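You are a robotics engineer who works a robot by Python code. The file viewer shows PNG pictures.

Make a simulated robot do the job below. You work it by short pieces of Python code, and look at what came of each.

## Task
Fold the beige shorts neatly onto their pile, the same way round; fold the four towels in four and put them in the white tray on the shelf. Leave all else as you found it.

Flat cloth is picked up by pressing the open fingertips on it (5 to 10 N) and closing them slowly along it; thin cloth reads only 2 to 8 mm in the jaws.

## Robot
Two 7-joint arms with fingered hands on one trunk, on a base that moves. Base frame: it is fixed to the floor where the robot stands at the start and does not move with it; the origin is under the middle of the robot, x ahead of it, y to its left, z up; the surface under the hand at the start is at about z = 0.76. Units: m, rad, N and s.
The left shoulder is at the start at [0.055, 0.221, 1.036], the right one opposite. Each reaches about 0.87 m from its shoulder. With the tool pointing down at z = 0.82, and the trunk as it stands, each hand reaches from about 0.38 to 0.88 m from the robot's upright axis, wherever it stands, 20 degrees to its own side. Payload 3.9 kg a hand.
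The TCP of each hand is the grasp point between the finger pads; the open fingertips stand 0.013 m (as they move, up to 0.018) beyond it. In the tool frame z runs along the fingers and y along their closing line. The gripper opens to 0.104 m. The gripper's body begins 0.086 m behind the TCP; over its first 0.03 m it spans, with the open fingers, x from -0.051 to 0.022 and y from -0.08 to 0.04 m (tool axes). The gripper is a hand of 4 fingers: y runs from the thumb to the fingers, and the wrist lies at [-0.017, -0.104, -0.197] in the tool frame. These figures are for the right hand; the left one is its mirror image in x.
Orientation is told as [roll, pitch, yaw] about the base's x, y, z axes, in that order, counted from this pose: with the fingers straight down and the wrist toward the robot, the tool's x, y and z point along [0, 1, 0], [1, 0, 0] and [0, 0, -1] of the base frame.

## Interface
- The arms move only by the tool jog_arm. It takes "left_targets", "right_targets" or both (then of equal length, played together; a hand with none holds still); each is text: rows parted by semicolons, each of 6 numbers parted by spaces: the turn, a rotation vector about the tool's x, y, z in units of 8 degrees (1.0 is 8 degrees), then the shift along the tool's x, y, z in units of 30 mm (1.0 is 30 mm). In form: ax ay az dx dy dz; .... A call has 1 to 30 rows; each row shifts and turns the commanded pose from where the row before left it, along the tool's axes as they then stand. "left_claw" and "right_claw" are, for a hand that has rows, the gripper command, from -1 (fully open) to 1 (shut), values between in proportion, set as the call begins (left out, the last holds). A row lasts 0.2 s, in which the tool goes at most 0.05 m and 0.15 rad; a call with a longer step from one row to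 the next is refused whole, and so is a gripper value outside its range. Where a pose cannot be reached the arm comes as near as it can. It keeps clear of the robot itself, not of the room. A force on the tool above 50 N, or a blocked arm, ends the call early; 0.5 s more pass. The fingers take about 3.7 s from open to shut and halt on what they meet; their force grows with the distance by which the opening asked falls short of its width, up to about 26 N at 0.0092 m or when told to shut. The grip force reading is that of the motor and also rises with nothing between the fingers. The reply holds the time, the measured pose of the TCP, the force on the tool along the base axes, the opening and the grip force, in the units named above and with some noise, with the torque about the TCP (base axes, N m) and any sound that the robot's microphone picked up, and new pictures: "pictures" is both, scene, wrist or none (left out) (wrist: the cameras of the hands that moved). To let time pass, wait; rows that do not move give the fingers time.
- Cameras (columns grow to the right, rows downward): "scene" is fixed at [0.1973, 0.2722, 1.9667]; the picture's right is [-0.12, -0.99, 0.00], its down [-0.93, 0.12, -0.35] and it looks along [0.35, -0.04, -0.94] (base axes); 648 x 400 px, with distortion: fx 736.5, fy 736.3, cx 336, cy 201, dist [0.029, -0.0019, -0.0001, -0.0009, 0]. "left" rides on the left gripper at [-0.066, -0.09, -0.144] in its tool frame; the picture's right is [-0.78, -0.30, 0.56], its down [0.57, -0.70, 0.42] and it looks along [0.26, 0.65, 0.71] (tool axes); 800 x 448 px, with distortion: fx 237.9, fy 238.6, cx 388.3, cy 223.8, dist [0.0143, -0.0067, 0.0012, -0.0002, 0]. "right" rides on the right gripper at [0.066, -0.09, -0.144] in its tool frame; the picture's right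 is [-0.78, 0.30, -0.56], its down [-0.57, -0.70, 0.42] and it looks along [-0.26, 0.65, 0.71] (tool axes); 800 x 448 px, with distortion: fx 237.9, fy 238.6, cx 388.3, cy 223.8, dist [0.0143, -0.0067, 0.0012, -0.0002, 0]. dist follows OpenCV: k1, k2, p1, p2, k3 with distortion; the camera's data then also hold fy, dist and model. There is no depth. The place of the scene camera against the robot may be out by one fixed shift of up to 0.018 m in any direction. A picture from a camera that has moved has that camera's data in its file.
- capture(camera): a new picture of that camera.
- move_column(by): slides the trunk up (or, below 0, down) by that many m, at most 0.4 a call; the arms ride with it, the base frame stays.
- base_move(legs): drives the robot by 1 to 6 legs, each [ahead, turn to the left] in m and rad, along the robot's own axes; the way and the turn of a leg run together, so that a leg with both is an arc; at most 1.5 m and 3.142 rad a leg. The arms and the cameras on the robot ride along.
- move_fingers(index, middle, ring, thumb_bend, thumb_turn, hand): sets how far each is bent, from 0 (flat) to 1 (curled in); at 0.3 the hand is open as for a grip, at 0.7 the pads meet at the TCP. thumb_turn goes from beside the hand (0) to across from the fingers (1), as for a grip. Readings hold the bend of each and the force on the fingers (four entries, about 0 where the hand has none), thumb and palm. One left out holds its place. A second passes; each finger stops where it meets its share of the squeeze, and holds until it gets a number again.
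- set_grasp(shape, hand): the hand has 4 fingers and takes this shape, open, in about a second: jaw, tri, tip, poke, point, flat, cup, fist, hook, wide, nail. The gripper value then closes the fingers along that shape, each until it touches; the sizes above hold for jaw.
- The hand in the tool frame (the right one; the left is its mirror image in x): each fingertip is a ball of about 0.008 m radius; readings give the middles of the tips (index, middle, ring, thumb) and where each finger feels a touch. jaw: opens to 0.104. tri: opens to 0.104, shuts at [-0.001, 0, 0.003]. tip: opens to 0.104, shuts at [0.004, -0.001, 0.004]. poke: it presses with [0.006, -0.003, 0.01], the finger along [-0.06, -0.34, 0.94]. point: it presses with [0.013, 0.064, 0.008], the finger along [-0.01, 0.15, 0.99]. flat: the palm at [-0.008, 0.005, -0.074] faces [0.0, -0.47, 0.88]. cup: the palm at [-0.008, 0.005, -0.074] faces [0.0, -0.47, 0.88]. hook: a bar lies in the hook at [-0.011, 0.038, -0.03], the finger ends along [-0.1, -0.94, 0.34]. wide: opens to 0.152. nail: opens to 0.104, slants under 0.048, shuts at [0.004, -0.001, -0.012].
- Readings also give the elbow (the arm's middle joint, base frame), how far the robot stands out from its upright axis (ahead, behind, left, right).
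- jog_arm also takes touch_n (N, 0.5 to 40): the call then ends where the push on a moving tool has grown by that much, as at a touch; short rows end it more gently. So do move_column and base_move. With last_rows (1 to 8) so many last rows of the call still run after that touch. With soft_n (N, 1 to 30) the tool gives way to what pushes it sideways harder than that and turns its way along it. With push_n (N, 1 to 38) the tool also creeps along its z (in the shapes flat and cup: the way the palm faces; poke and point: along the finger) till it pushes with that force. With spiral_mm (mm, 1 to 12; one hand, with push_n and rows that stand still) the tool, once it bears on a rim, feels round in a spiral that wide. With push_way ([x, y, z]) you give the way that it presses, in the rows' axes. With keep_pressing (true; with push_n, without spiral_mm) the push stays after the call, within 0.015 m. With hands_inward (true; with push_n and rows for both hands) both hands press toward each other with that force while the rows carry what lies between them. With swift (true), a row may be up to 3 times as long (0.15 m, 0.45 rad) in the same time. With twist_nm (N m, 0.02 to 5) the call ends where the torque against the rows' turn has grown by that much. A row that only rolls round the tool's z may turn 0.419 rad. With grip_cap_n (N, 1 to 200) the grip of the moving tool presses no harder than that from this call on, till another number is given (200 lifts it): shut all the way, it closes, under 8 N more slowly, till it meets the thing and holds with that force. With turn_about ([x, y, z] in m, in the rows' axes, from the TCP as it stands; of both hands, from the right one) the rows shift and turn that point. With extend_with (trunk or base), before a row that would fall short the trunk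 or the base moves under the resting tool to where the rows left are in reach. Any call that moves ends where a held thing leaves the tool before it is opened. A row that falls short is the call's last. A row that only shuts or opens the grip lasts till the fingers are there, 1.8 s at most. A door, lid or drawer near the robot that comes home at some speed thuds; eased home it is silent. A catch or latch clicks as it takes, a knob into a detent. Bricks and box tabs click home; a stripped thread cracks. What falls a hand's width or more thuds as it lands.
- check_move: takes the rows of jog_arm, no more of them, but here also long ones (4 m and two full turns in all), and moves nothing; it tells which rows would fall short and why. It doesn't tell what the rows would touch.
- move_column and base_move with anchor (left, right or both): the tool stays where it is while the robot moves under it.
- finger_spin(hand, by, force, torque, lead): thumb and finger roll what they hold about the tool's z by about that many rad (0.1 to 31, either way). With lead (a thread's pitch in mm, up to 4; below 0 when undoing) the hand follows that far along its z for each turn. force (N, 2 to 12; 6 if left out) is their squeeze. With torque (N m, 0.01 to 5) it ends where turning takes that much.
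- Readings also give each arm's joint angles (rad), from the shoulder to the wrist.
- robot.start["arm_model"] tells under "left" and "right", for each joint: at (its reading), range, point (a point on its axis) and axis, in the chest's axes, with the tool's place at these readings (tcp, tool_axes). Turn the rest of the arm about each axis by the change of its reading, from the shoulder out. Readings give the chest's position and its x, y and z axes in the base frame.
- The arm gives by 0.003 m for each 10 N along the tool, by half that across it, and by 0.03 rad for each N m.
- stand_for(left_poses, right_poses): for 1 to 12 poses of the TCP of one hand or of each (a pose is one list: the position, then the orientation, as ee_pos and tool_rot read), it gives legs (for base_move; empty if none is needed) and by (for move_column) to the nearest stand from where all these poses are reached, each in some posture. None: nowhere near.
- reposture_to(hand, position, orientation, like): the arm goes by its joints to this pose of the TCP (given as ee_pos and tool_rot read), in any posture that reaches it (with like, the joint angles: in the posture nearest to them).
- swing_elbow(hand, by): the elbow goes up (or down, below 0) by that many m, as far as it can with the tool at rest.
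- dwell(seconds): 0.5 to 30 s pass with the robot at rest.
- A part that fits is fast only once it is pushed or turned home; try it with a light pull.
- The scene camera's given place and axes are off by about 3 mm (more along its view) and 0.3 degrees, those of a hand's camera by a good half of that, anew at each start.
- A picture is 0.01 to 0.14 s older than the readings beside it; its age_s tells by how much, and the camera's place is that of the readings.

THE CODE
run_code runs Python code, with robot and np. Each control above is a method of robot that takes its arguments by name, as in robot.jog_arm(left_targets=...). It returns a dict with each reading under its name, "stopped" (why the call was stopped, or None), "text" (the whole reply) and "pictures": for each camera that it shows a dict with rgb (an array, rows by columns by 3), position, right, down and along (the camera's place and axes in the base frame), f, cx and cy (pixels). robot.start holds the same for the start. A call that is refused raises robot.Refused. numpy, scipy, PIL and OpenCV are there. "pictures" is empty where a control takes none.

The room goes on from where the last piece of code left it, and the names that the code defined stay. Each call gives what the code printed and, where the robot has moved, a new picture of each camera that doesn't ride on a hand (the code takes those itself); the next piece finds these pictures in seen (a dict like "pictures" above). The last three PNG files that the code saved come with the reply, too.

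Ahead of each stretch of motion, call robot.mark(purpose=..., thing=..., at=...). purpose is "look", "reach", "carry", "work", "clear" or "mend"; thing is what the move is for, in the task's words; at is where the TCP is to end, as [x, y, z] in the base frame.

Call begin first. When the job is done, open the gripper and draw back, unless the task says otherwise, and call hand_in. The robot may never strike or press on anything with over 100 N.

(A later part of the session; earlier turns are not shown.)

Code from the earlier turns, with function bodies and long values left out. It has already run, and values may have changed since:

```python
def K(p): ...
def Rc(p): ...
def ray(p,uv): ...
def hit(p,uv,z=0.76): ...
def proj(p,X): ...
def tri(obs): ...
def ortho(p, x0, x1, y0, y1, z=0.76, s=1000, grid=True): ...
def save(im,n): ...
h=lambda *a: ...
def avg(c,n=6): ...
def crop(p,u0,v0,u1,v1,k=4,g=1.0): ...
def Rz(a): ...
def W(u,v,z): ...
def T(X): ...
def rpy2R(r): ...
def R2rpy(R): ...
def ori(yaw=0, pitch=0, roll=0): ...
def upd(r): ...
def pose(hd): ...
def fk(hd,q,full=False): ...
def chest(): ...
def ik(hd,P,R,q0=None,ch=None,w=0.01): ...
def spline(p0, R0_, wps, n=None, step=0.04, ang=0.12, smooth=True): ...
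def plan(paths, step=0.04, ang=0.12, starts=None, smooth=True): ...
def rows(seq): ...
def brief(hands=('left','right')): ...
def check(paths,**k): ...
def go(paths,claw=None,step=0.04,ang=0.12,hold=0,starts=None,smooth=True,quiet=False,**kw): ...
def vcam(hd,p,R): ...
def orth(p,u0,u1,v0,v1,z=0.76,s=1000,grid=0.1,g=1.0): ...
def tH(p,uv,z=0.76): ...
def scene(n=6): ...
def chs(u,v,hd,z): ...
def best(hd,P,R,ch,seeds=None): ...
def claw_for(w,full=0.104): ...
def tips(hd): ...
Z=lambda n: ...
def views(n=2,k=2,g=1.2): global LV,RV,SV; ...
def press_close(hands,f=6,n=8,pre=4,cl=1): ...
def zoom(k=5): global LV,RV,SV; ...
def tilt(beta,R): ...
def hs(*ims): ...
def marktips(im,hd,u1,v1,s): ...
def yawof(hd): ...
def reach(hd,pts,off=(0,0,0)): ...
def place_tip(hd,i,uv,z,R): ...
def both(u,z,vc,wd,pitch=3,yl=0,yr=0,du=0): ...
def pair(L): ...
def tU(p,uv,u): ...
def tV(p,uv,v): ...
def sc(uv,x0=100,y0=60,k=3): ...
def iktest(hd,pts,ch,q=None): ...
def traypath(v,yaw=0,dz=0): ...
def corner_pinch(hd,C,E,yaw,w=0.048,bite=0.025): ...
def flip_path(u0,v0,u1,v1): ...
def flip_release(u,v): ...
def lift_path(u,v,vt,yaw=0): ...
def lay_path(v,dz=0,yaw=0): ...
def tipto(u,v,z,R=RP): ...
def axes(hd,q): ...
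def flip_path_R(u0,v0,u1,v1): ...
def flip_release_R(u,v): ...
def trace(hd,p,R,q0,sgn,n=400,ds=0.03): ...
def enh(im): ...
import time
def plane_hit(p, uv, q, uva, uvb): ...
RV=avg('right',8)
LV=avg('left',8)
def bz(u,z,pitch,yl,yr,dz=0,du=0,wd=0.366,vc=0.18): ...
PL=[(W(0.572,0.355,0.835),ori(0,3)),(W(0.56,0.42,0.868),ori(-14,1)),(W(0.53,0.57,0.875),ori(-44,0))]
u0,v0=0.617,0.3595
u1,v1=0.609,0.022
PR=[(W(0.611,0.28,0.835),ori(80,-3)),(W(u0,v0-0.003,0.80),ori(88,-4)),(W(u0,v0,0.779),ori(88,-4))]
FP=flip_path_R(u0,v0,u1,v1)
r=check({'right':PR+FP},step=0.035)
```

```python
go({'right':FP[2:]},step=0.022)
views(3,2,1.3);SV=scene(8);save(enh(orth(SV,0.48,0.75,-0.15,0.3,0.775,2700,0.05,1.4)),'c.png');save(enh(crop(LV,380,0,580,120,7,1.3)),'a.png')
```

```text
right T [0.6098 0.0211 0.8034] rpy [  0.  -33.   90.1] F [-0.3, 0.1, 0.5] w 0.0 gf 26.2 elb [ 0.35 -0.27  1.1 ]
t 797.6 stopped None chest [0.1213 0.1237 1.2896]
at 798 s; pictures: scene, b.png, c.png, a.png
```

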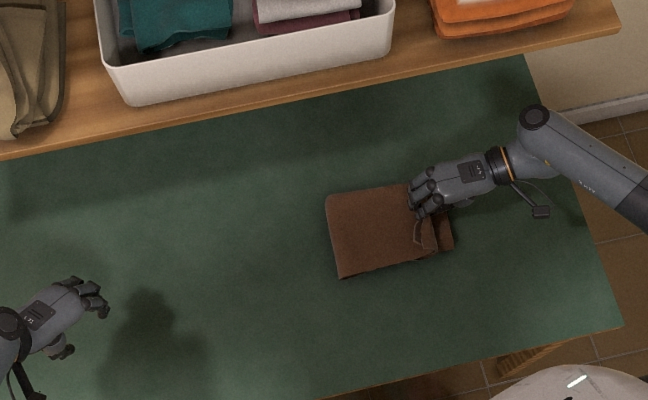

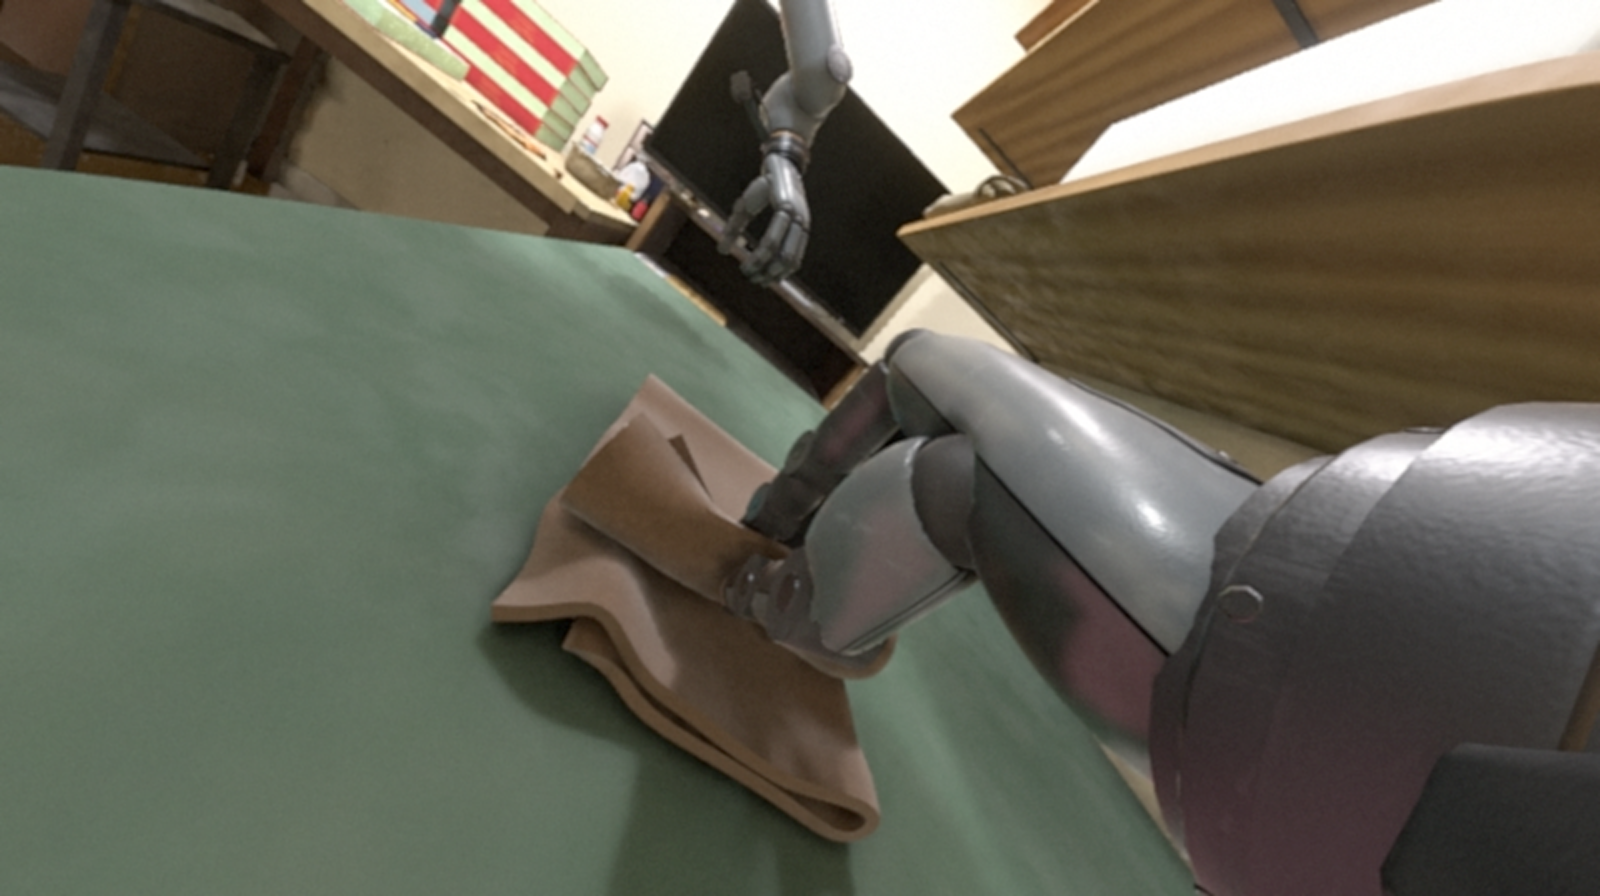

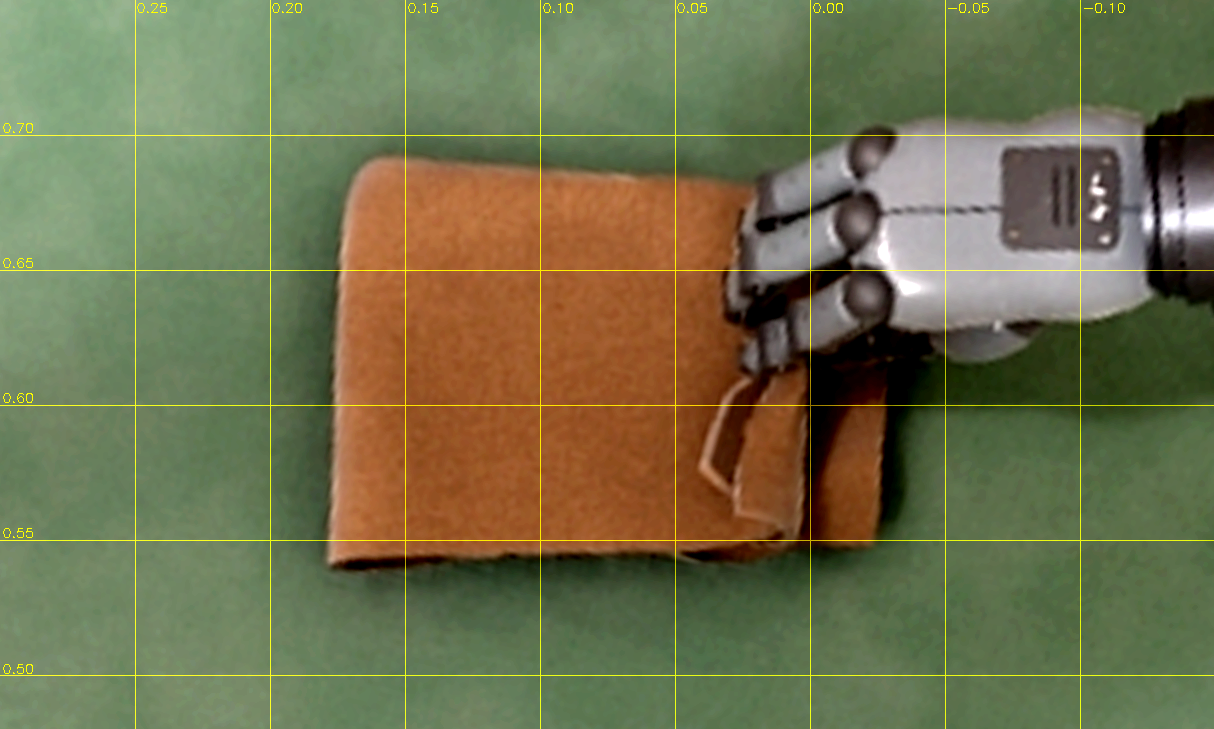

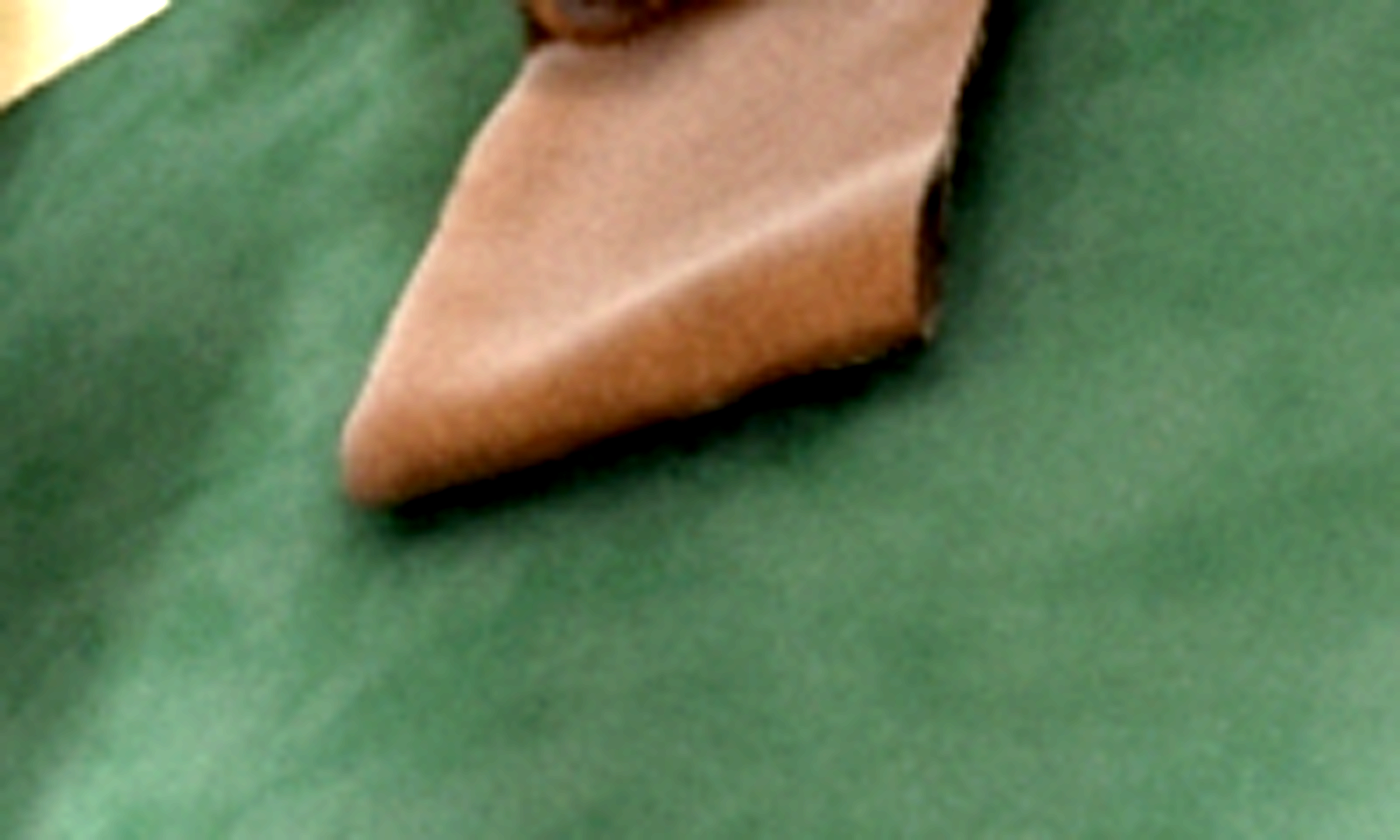

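```python
robot.mark(purpose='clear',thing='brown towel',at=W(0.60,-0.11,0.845).tolist())
flip_release_R(u1+0.002,v1-0.005)
views(3,2,1.3);SV=scene(8);save(enh(orth(SV,0.48,0.75,-0.15,0.3,0.772,2700,0.05,1.4)),'c.png');save(enh(crop(RV,270,80,470,280,6,1.3)),'b.png')
```

```text
right T [0.6122 0.0003 0.7903] rpy [-0.2 -9.8 89.7] F [0.7, -0.6, 0.4] w 0.0345 gf 4.3 elb [ 0.37 -0.29  1.15]
t 800.0 stopped None chest [0.1212 0.1241 1.2897]
right T [ 0.61   -0.0674  0.7898] rpy [ 0.2 -3.2 90.1] F [0.6, 0.0, 0.2] w 0.0333 gf 0.0 elb [ 0.36 -0.31  1.17]
t 801.2 stopped stopped in row 4 (right hand): the held thing left the tool; the commanded pose is now the measured one chest [0.1211 0.1233 1.2894]
!! right short by 0.0691
at 802 s; pictures: scene, a.png, c.png, b.png
```

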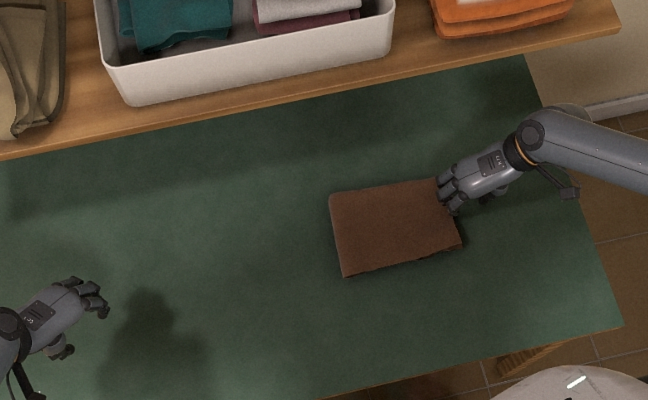

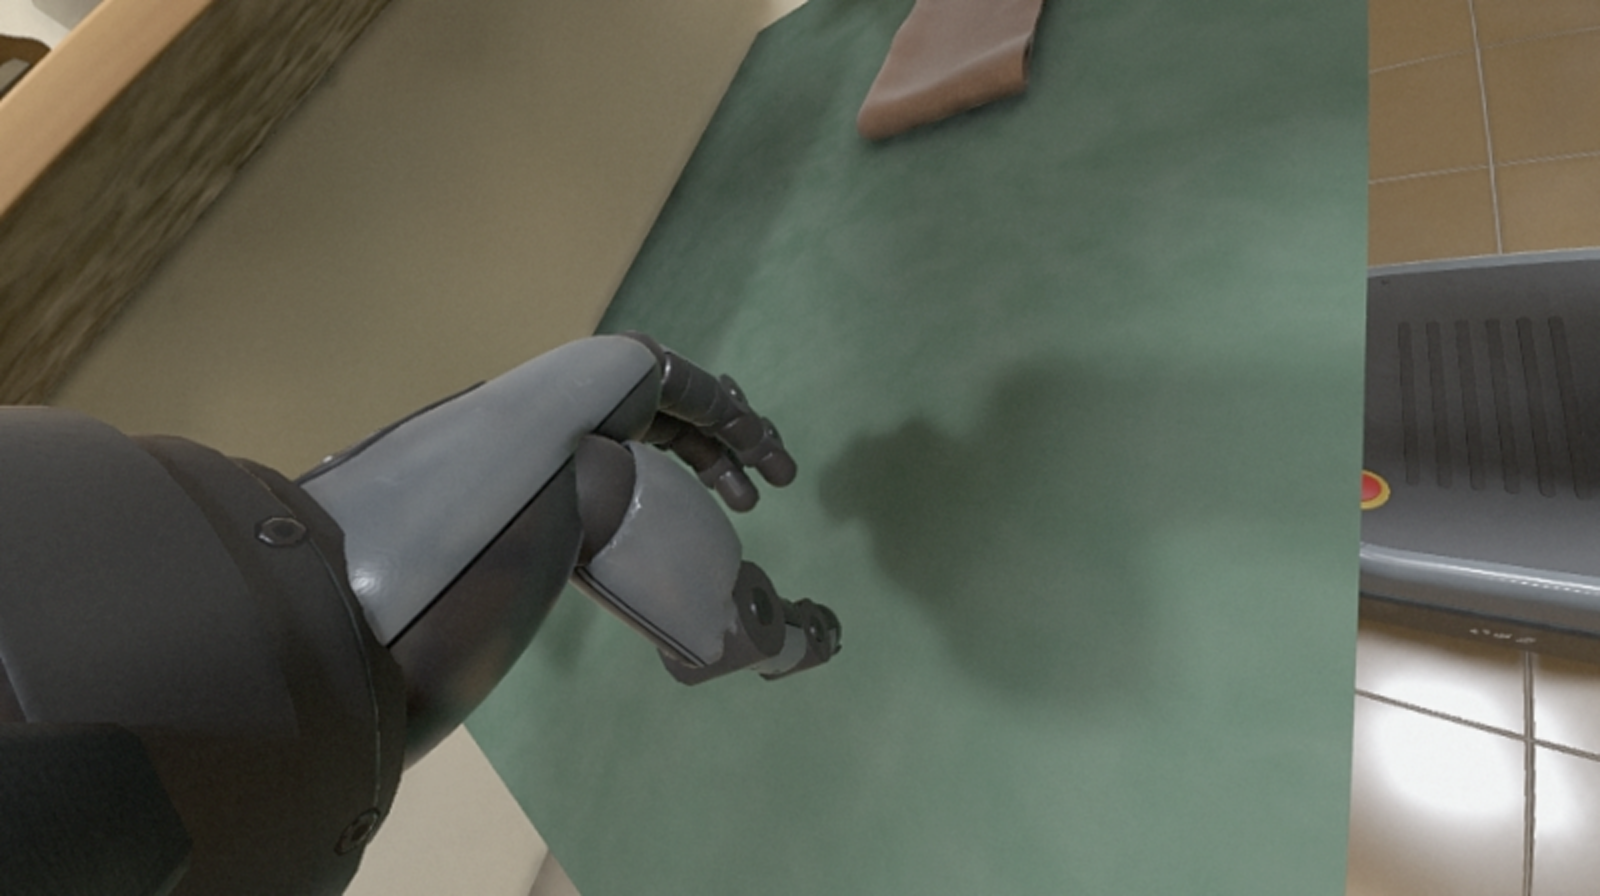

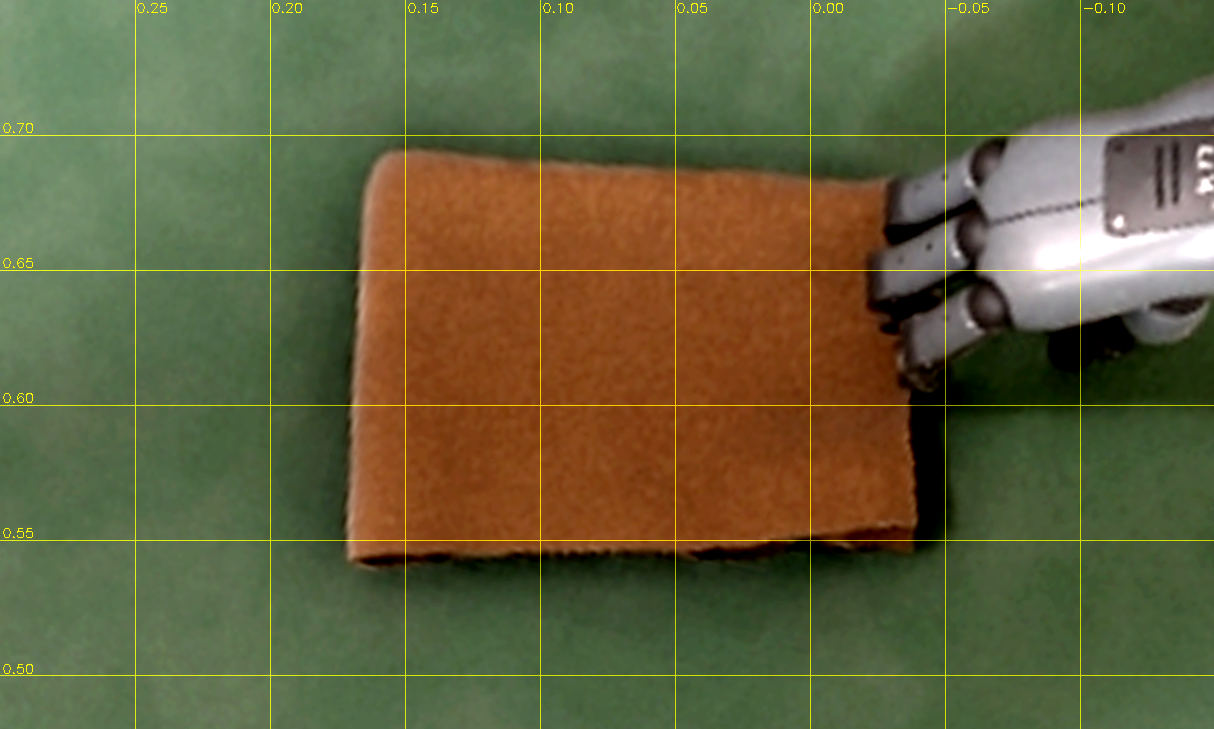

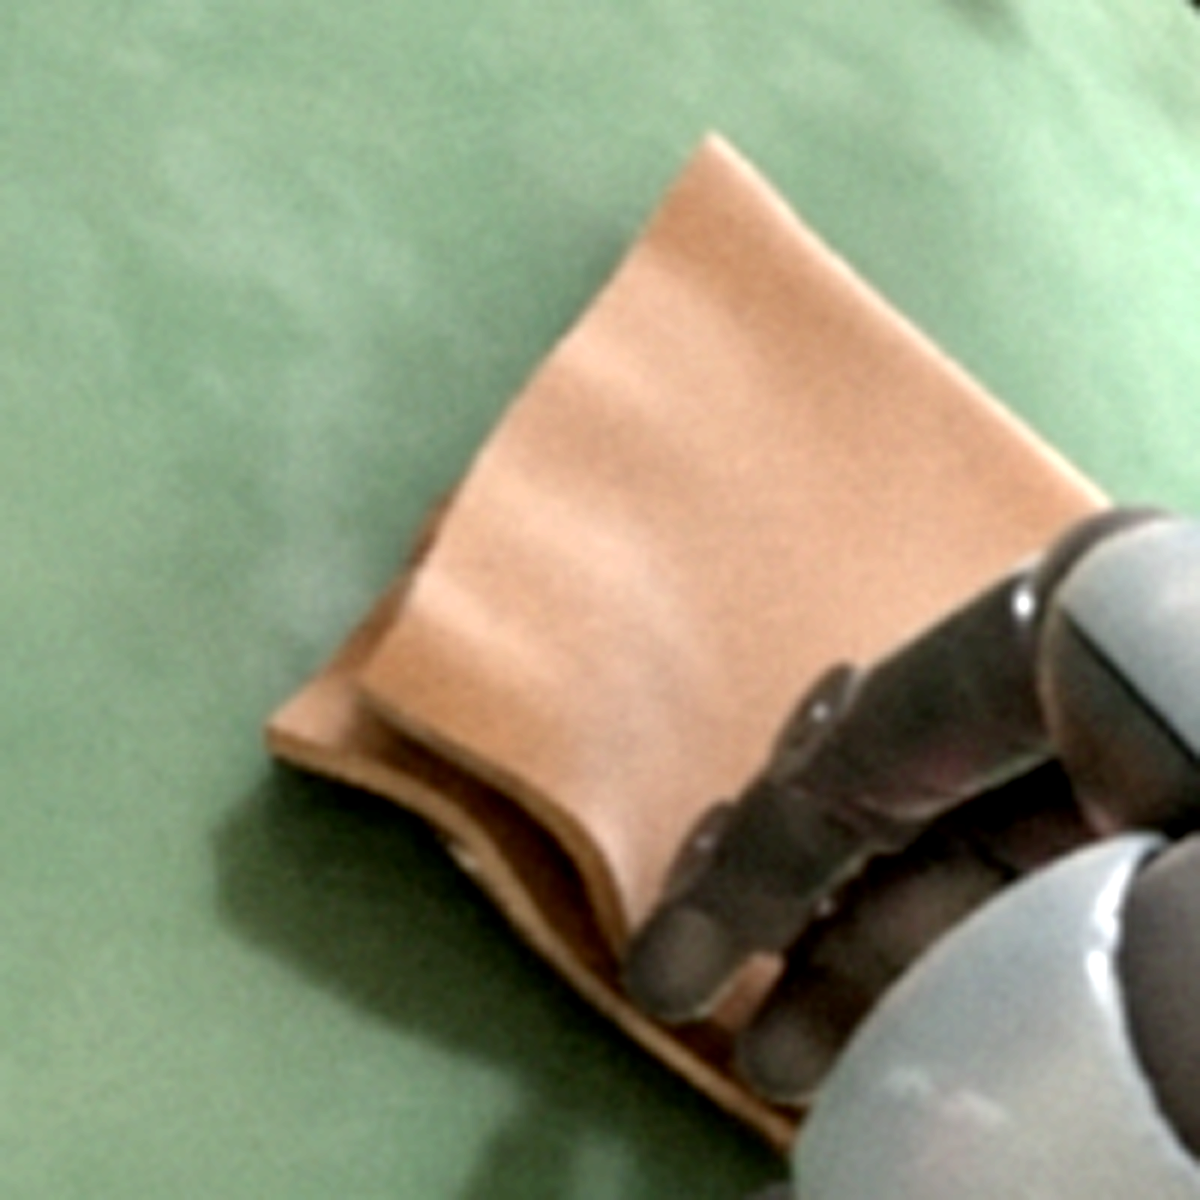

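```python
uc,vg=0.616,-0.0155
PL=[(W(0.55,0.47,0.873),ori(-52,-1)),(W(0.575,0.33,0.865),ori(-66,-3)),(W(0.605,0.13,0.848),ori(-83,-5)),(W(uc,vg+0.01,0.815),ori(-90,-7)),(W(uc,vg,0.80),ori(-90,-7))]
PR=[(W(0.61,-0.09,0.798),ori(89,2)),(W(0.60,-0.15,0.838),ori(74,0)),(W(0.585,-0.23,0.85),ori(55,0)),(W(0.585,-0.23,0.85),ori(55,0)),(W(0.585,-0.23,0.85),ori(55,0))]
r=check({'left':PL,'right':PR},step=0.04)
tp=[(T(p),R) for p,R in PL]+[((uc,vg,0.773),ori(-90,-7))]
iktest('left',tp,chest())
if 'every row' in r['text']:
    robot.mark(purpose='reach',thing='brown towel',at=W(uc,vg,0.78).tolist())
    go({'left':PL,'right':PR},step=0.04,claw={'left':claw_for(0.061)})
    print(tips('left').round(3).tolist())
    views(3,2,1.3);save(enh(crop(RV,240,40,440,190,6,1.3)),'c.png')
```

```text
16 rows: every row is in reach
left fingertips at the last pose, as now bent (base frame): [[0.607, 0.019, 0.792], [0.628, 0.02, 0.792], [0.649, 0.022, 0.796], [0.61, 0.085, 0.801]]
right fingertips at the last pose, as now bent (base frame): [[0.611, -0.138, 0.845], [0.628, -0.147, 0.846], [0.647, -0.157, 0.849], [0.594, -0.188, 0.847]]
   [0.55  0.47  0.873] err 0.0 0.0 q [ 0.21  1.58 -0.81  2.03  1.75 -0.46 -0.69] elb [0.23 0.64 1.28] wr [0.5  0.56 1.07]
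   [0.575 0.33  0.865] err 0.0 0.0 q [ 0.43  1.25 -0.95  2.05  1.31 -0.7  -0.42] elb [0.28 0.61 1.2 ] wr [0.55 0.42 1.07]
   [0.605 0.13  0.848] err 0.0 0.0 q [ 0.75  0.67 -1.17  1.75  1.15 -0.9  -0.39] elb [0.39 0.49 1.13] wr [0.61 0.22 1.05]
   [ 0.616 -0.006  0.815] err 0.0 0.0 q [ 0.91  0.21 -1.27  1.26  1.17 -0.9  -0.49] elb [0.43 0.35 1.12] wr [0.63 0.07 1.02]
   [ 0.616 -0.015  0.8  ] err 0.0 0.0 q [ 0.91  0.15 -1.28  1.17  1.18 -0.87 -0.52] elb [0.43 0.33 1.12] wr [0.63 0.06 1.01]
   [ 0.616 -0.016  0.773] err 0.0 0.0 q [ 0.89  0.09 -1.29  1.06  1.21 -0.83 -0.59] elb [0.42 0.32 1.11] wr [0.63 0.06 0.98]
left T [ 0.6151 -0.0151  0.8005] rpy [ -0.1   7.1 -90.2] F [0.5, 0.8, -0.4] w 0.0603 gf 0.1 elb [0.43 0.33 1.12]
right T [ 0.5852 -0.229   0.8505] rpy [-0.2  0.  55.2] F [1.2, -0.4, -0.1] w 0.0333 gf 0.0 elb [ 0.28 -0.38  1.27]
t 805.4 stopped None chest [0.1213 0.1245 1.2903]
[[0.605, -0.052, 0.791], [0.626, -0.051, 0.792], [0.648, -0.053, 0.795], [0.616, 0.024, 0.802]]
at 805 s; pictures: scene, a.png, b.png, c.png
```

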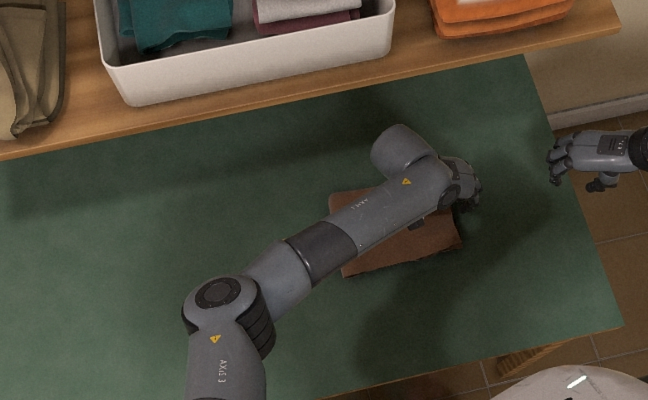

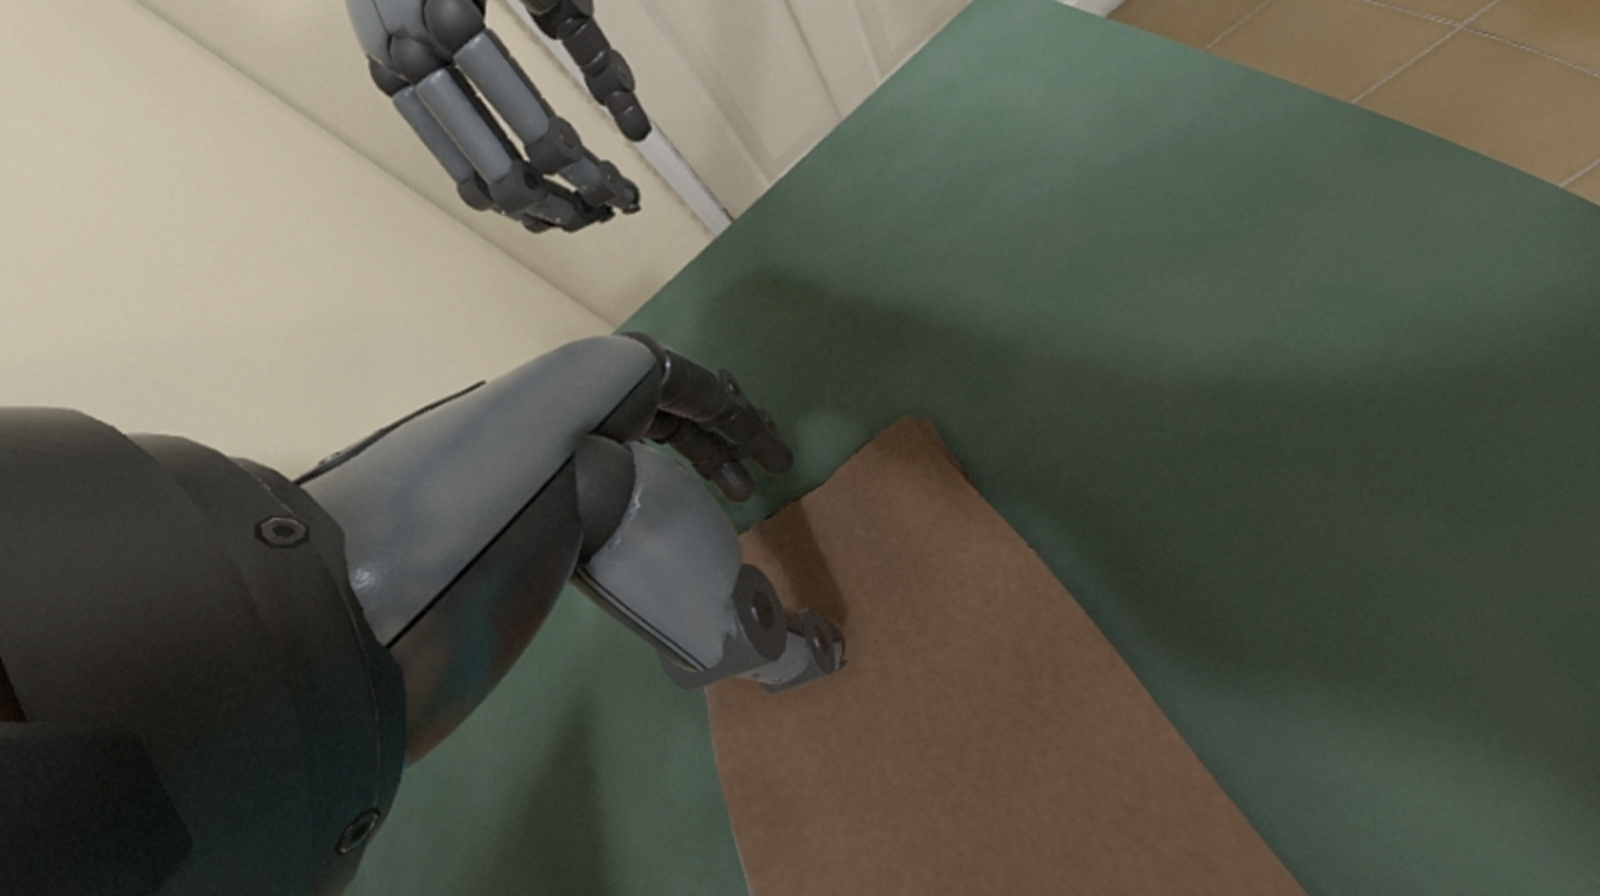

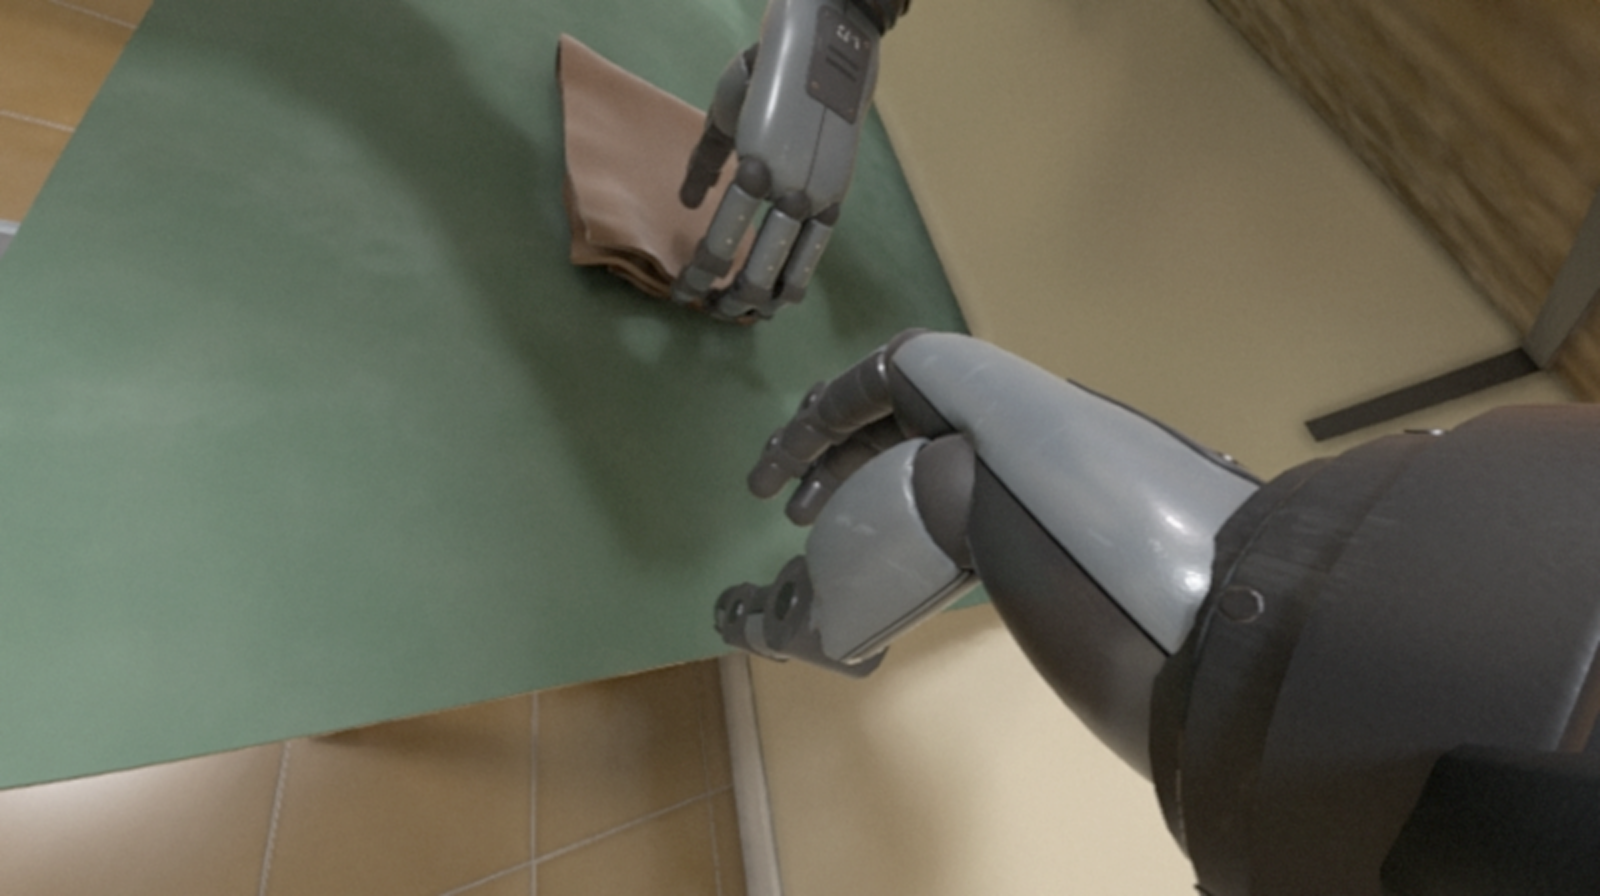

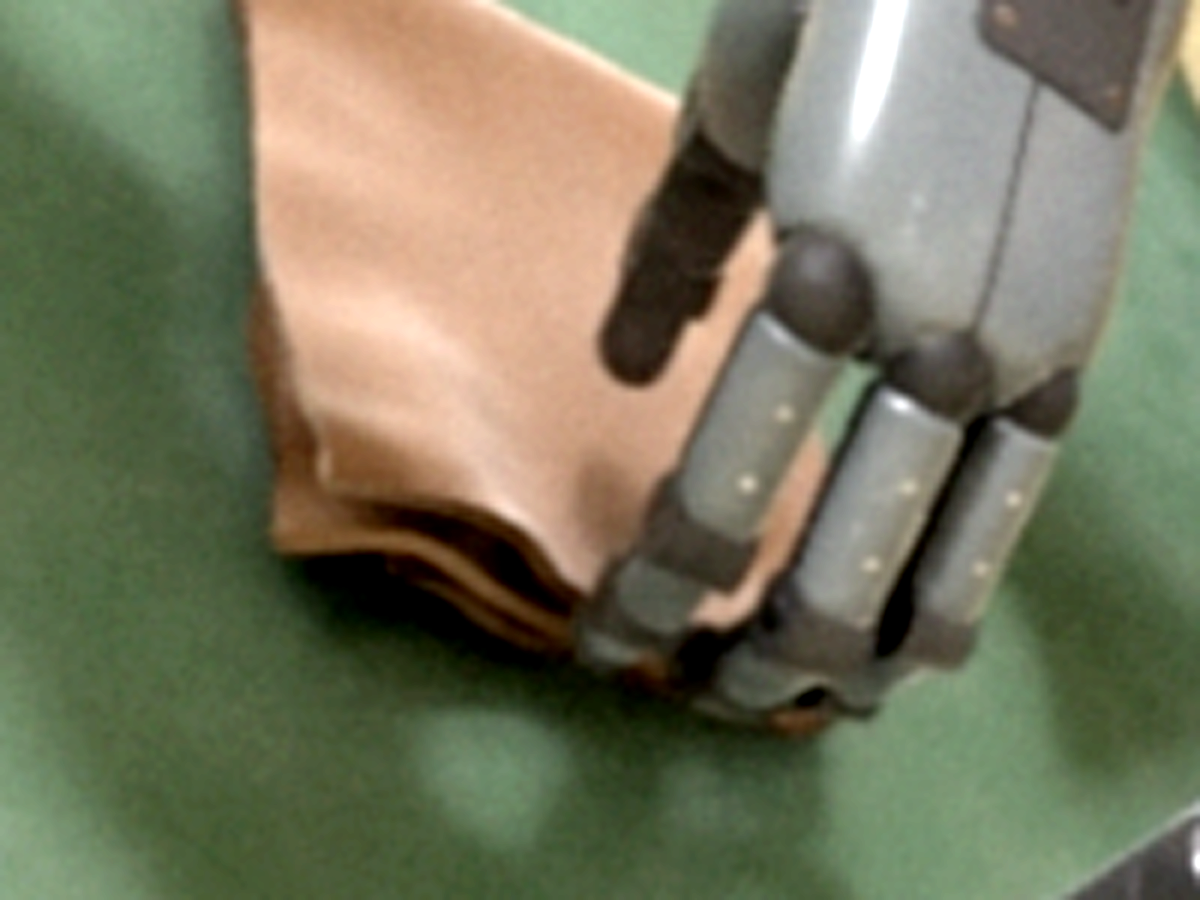

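```python
print(tH(LV,h(800,497),0.774),tH(LV,h(760,522),0.774))
vg=-0.013
go({'left':[(W(uc,vg,0.78),ori(-90,-7))]},step=0.012)
press_close(['left'],f=6,n=7,pre=4)
robot.mark(purpose='carry',thing='brown towel',at=W(0.61,0.11,0.995).tolist())
go({'left':[(W(uc,vg+0.017,0.825),ori(-90,-5))]},step=0.015)
views(4,2,1.3);save(enh(crop(RV,260,40,440,160,8,1.5)),'c.png')
```

```text
[ 0.6091 -0.0408  0.774 ] [ 0.6318 -0.042   0.774 ]
left T [ 0.6164 -0.0131  0.7798] rpy [ -0.1   7.1 -90.2] F [0.1, 0.5, 0.6] w 0.0603 gf 0.1 elb [0.42 0.32 1.11]
t 806.2 stopped None chest [0.1213 0.1232 1.2904]
left T [ 0.6164 -0.0129  0.7751] rpy [  0.    7.2 -90. ] F [0.3, -0.5, 4.1] w 0.06 gf 0.1 elb [0.42 0.32 1.11]
t 807.5 stopped None chest [0.1208 0.1236 1.2906]
left T [ 0.6169 -0.0095  0.7751] rpy [  0.1   7.5 -90. ] F [-1.4, 5.7, 6.3] w 0.0 gf 26.2 elb [0.42 0.32 1.11]
t 811.6 stopped None chest [0.1203 0.1246 1.2903]
left [[0.612, -0.006, 0.774], [0.628, -0.005, 0.773], [0.646, -0.009, 0.775], [0.617, 0.017, 0.775]]
left T [0.6153 0.0024 0.8229] rpy [  0.    4.3 -89.8] F [0.4, 1.1, -1.1] w 0.0 gf 26.0 elb [0.43 0.37 1.12]
t 812.9 stopped None chest [0.121  0.1241 1.2903]
at 813 s; pictures: scene, a.png, b.png, c.png
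```

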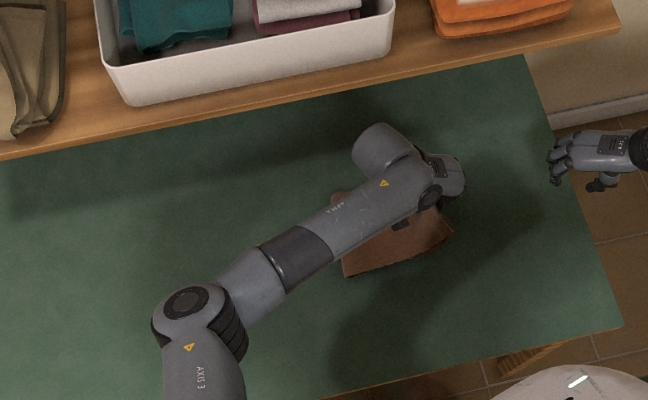

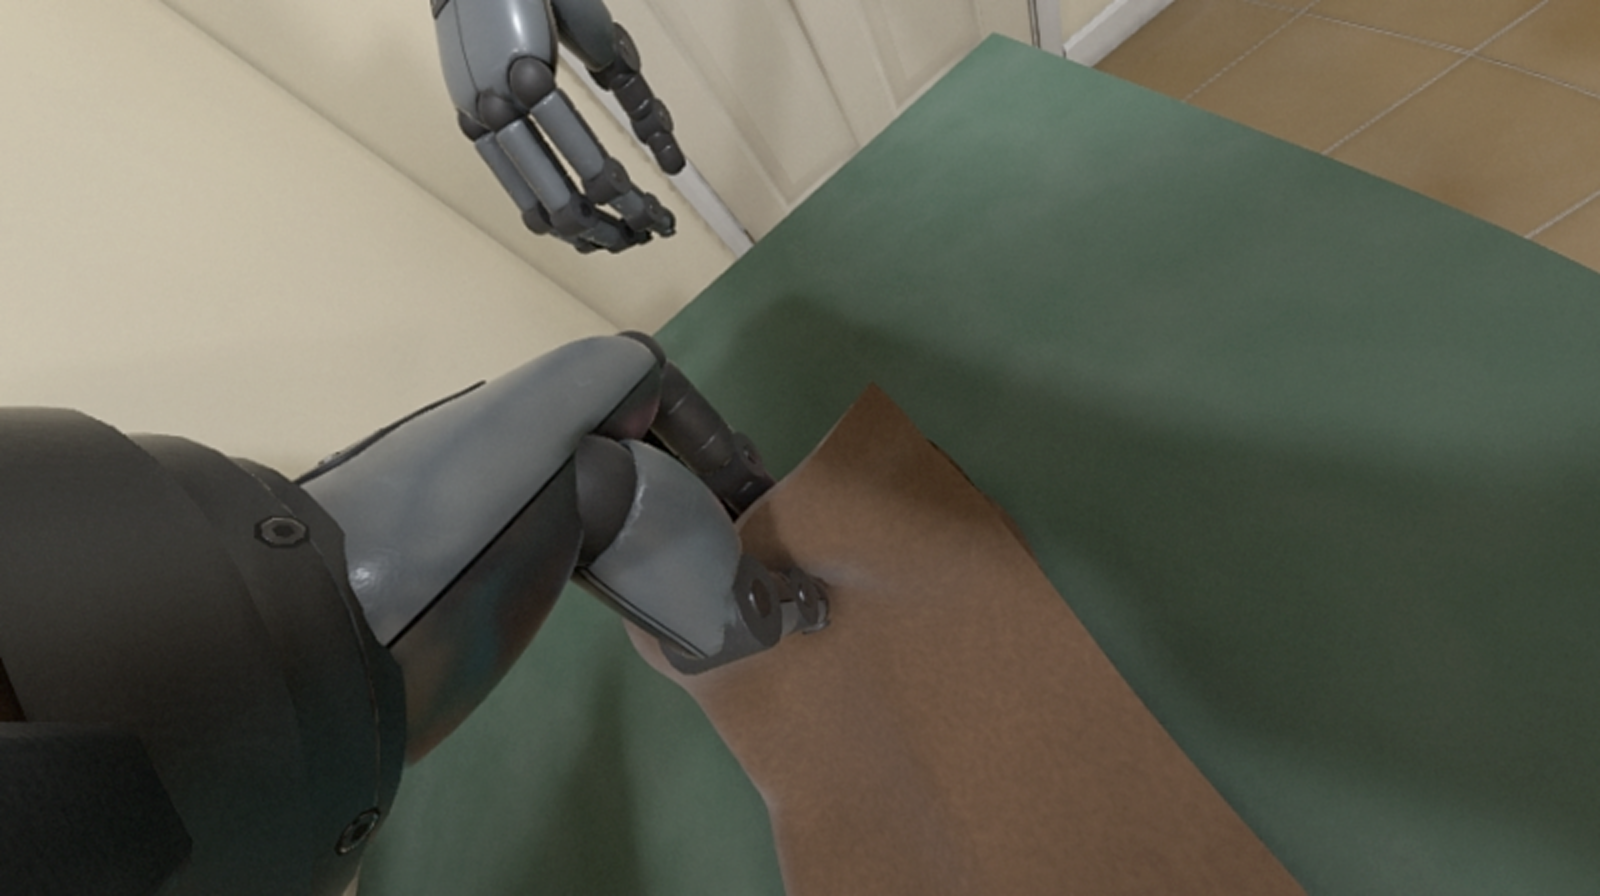

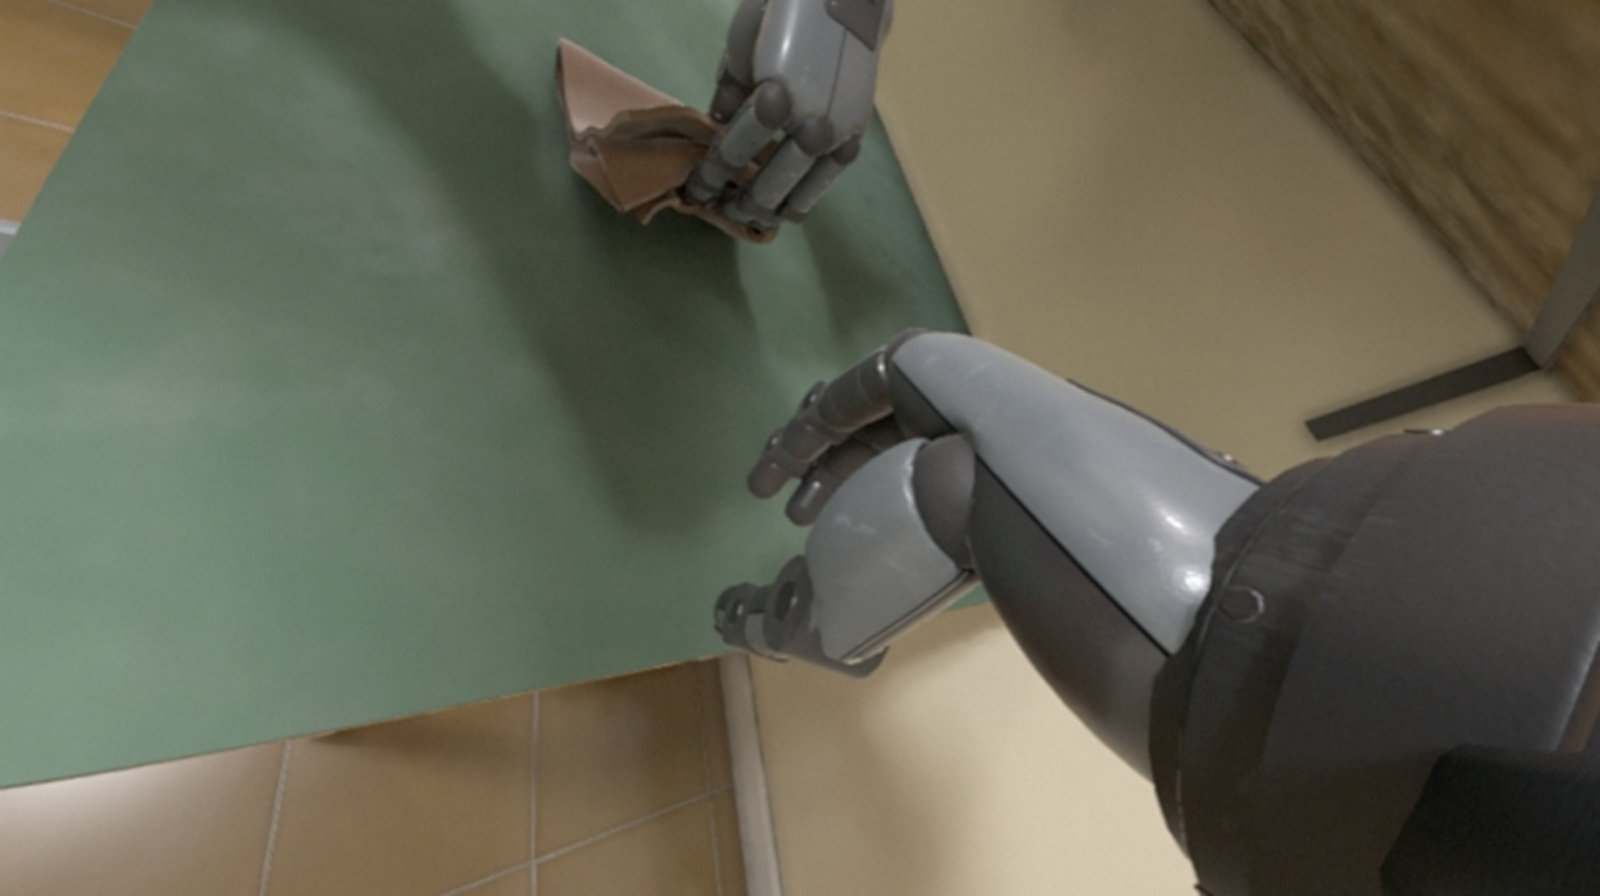

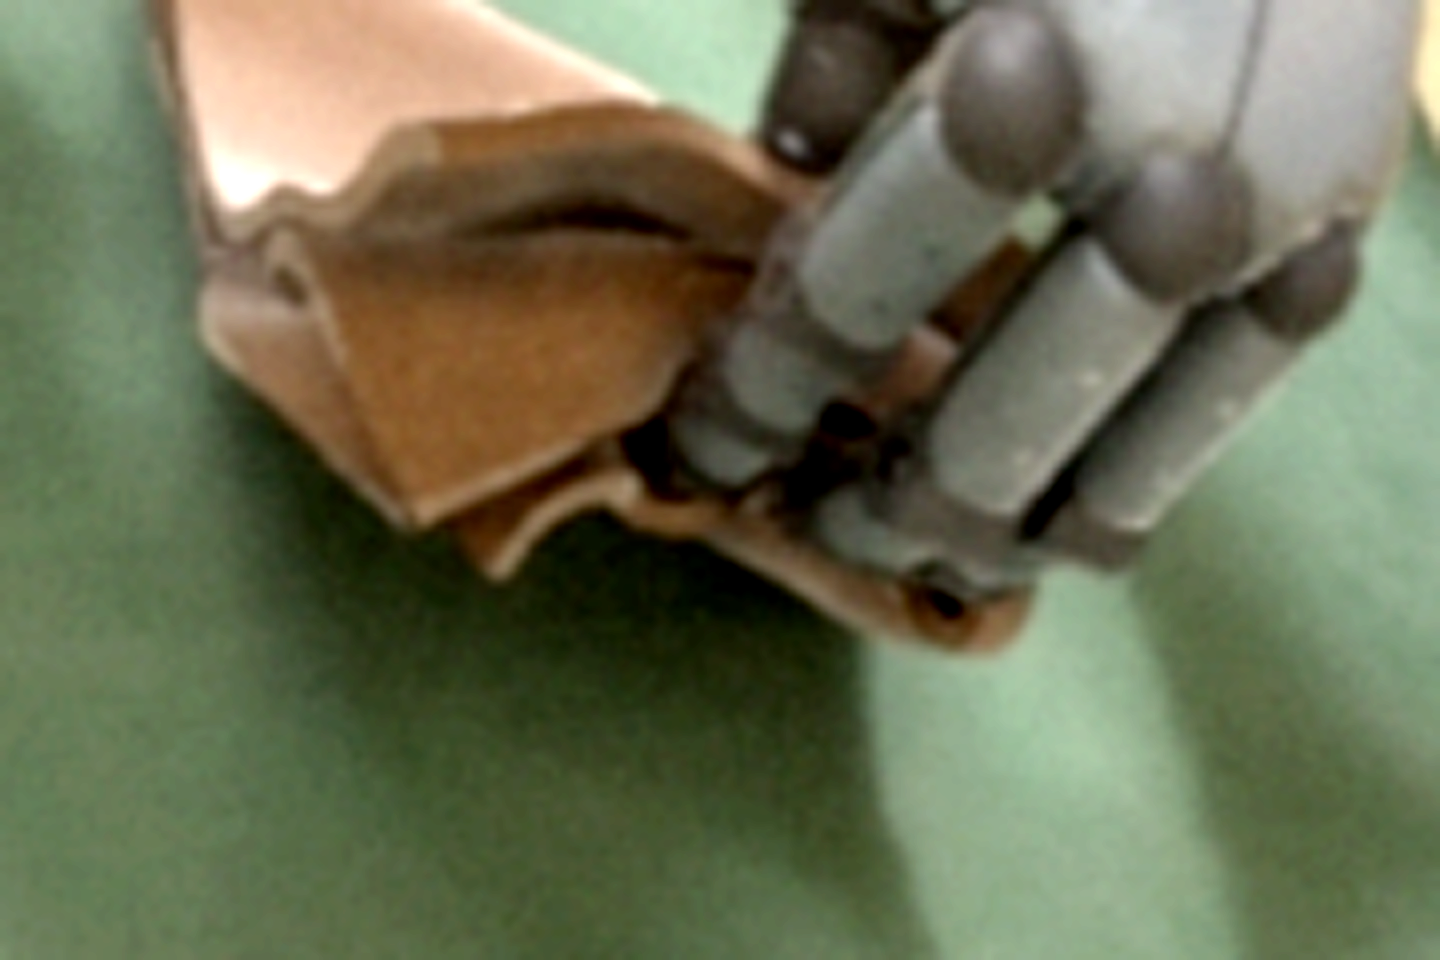

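```python
print('housing',tH(SV,(372,123),1.04))
go({'left':[(W(0.606,vg+0.05,0.90),ori(-88,0)),(W(0.597,0.10,0.995),ori(-76,8))]},step=0.022)
time.sleep(2.0)
views(3,2,1.3);save(enh(crop(SV,280,120,460,290,6,1.3)),'c.png')
```

```text
housing [0.6819 0.0978 1.04  ]
left T [0.5969 0.0996 0.995 ] rpy [ -0.1  -7.7 -76.2] F [0.2, 0.9, -1.2] w 0.0 gf 26.0 elb [0.38 0.52 1.15]
t 815.5 stopped None chest [0.1211 0.1239 1.29  ]
at 818 s; pictures: scene, a.png, b.png, c.png
```

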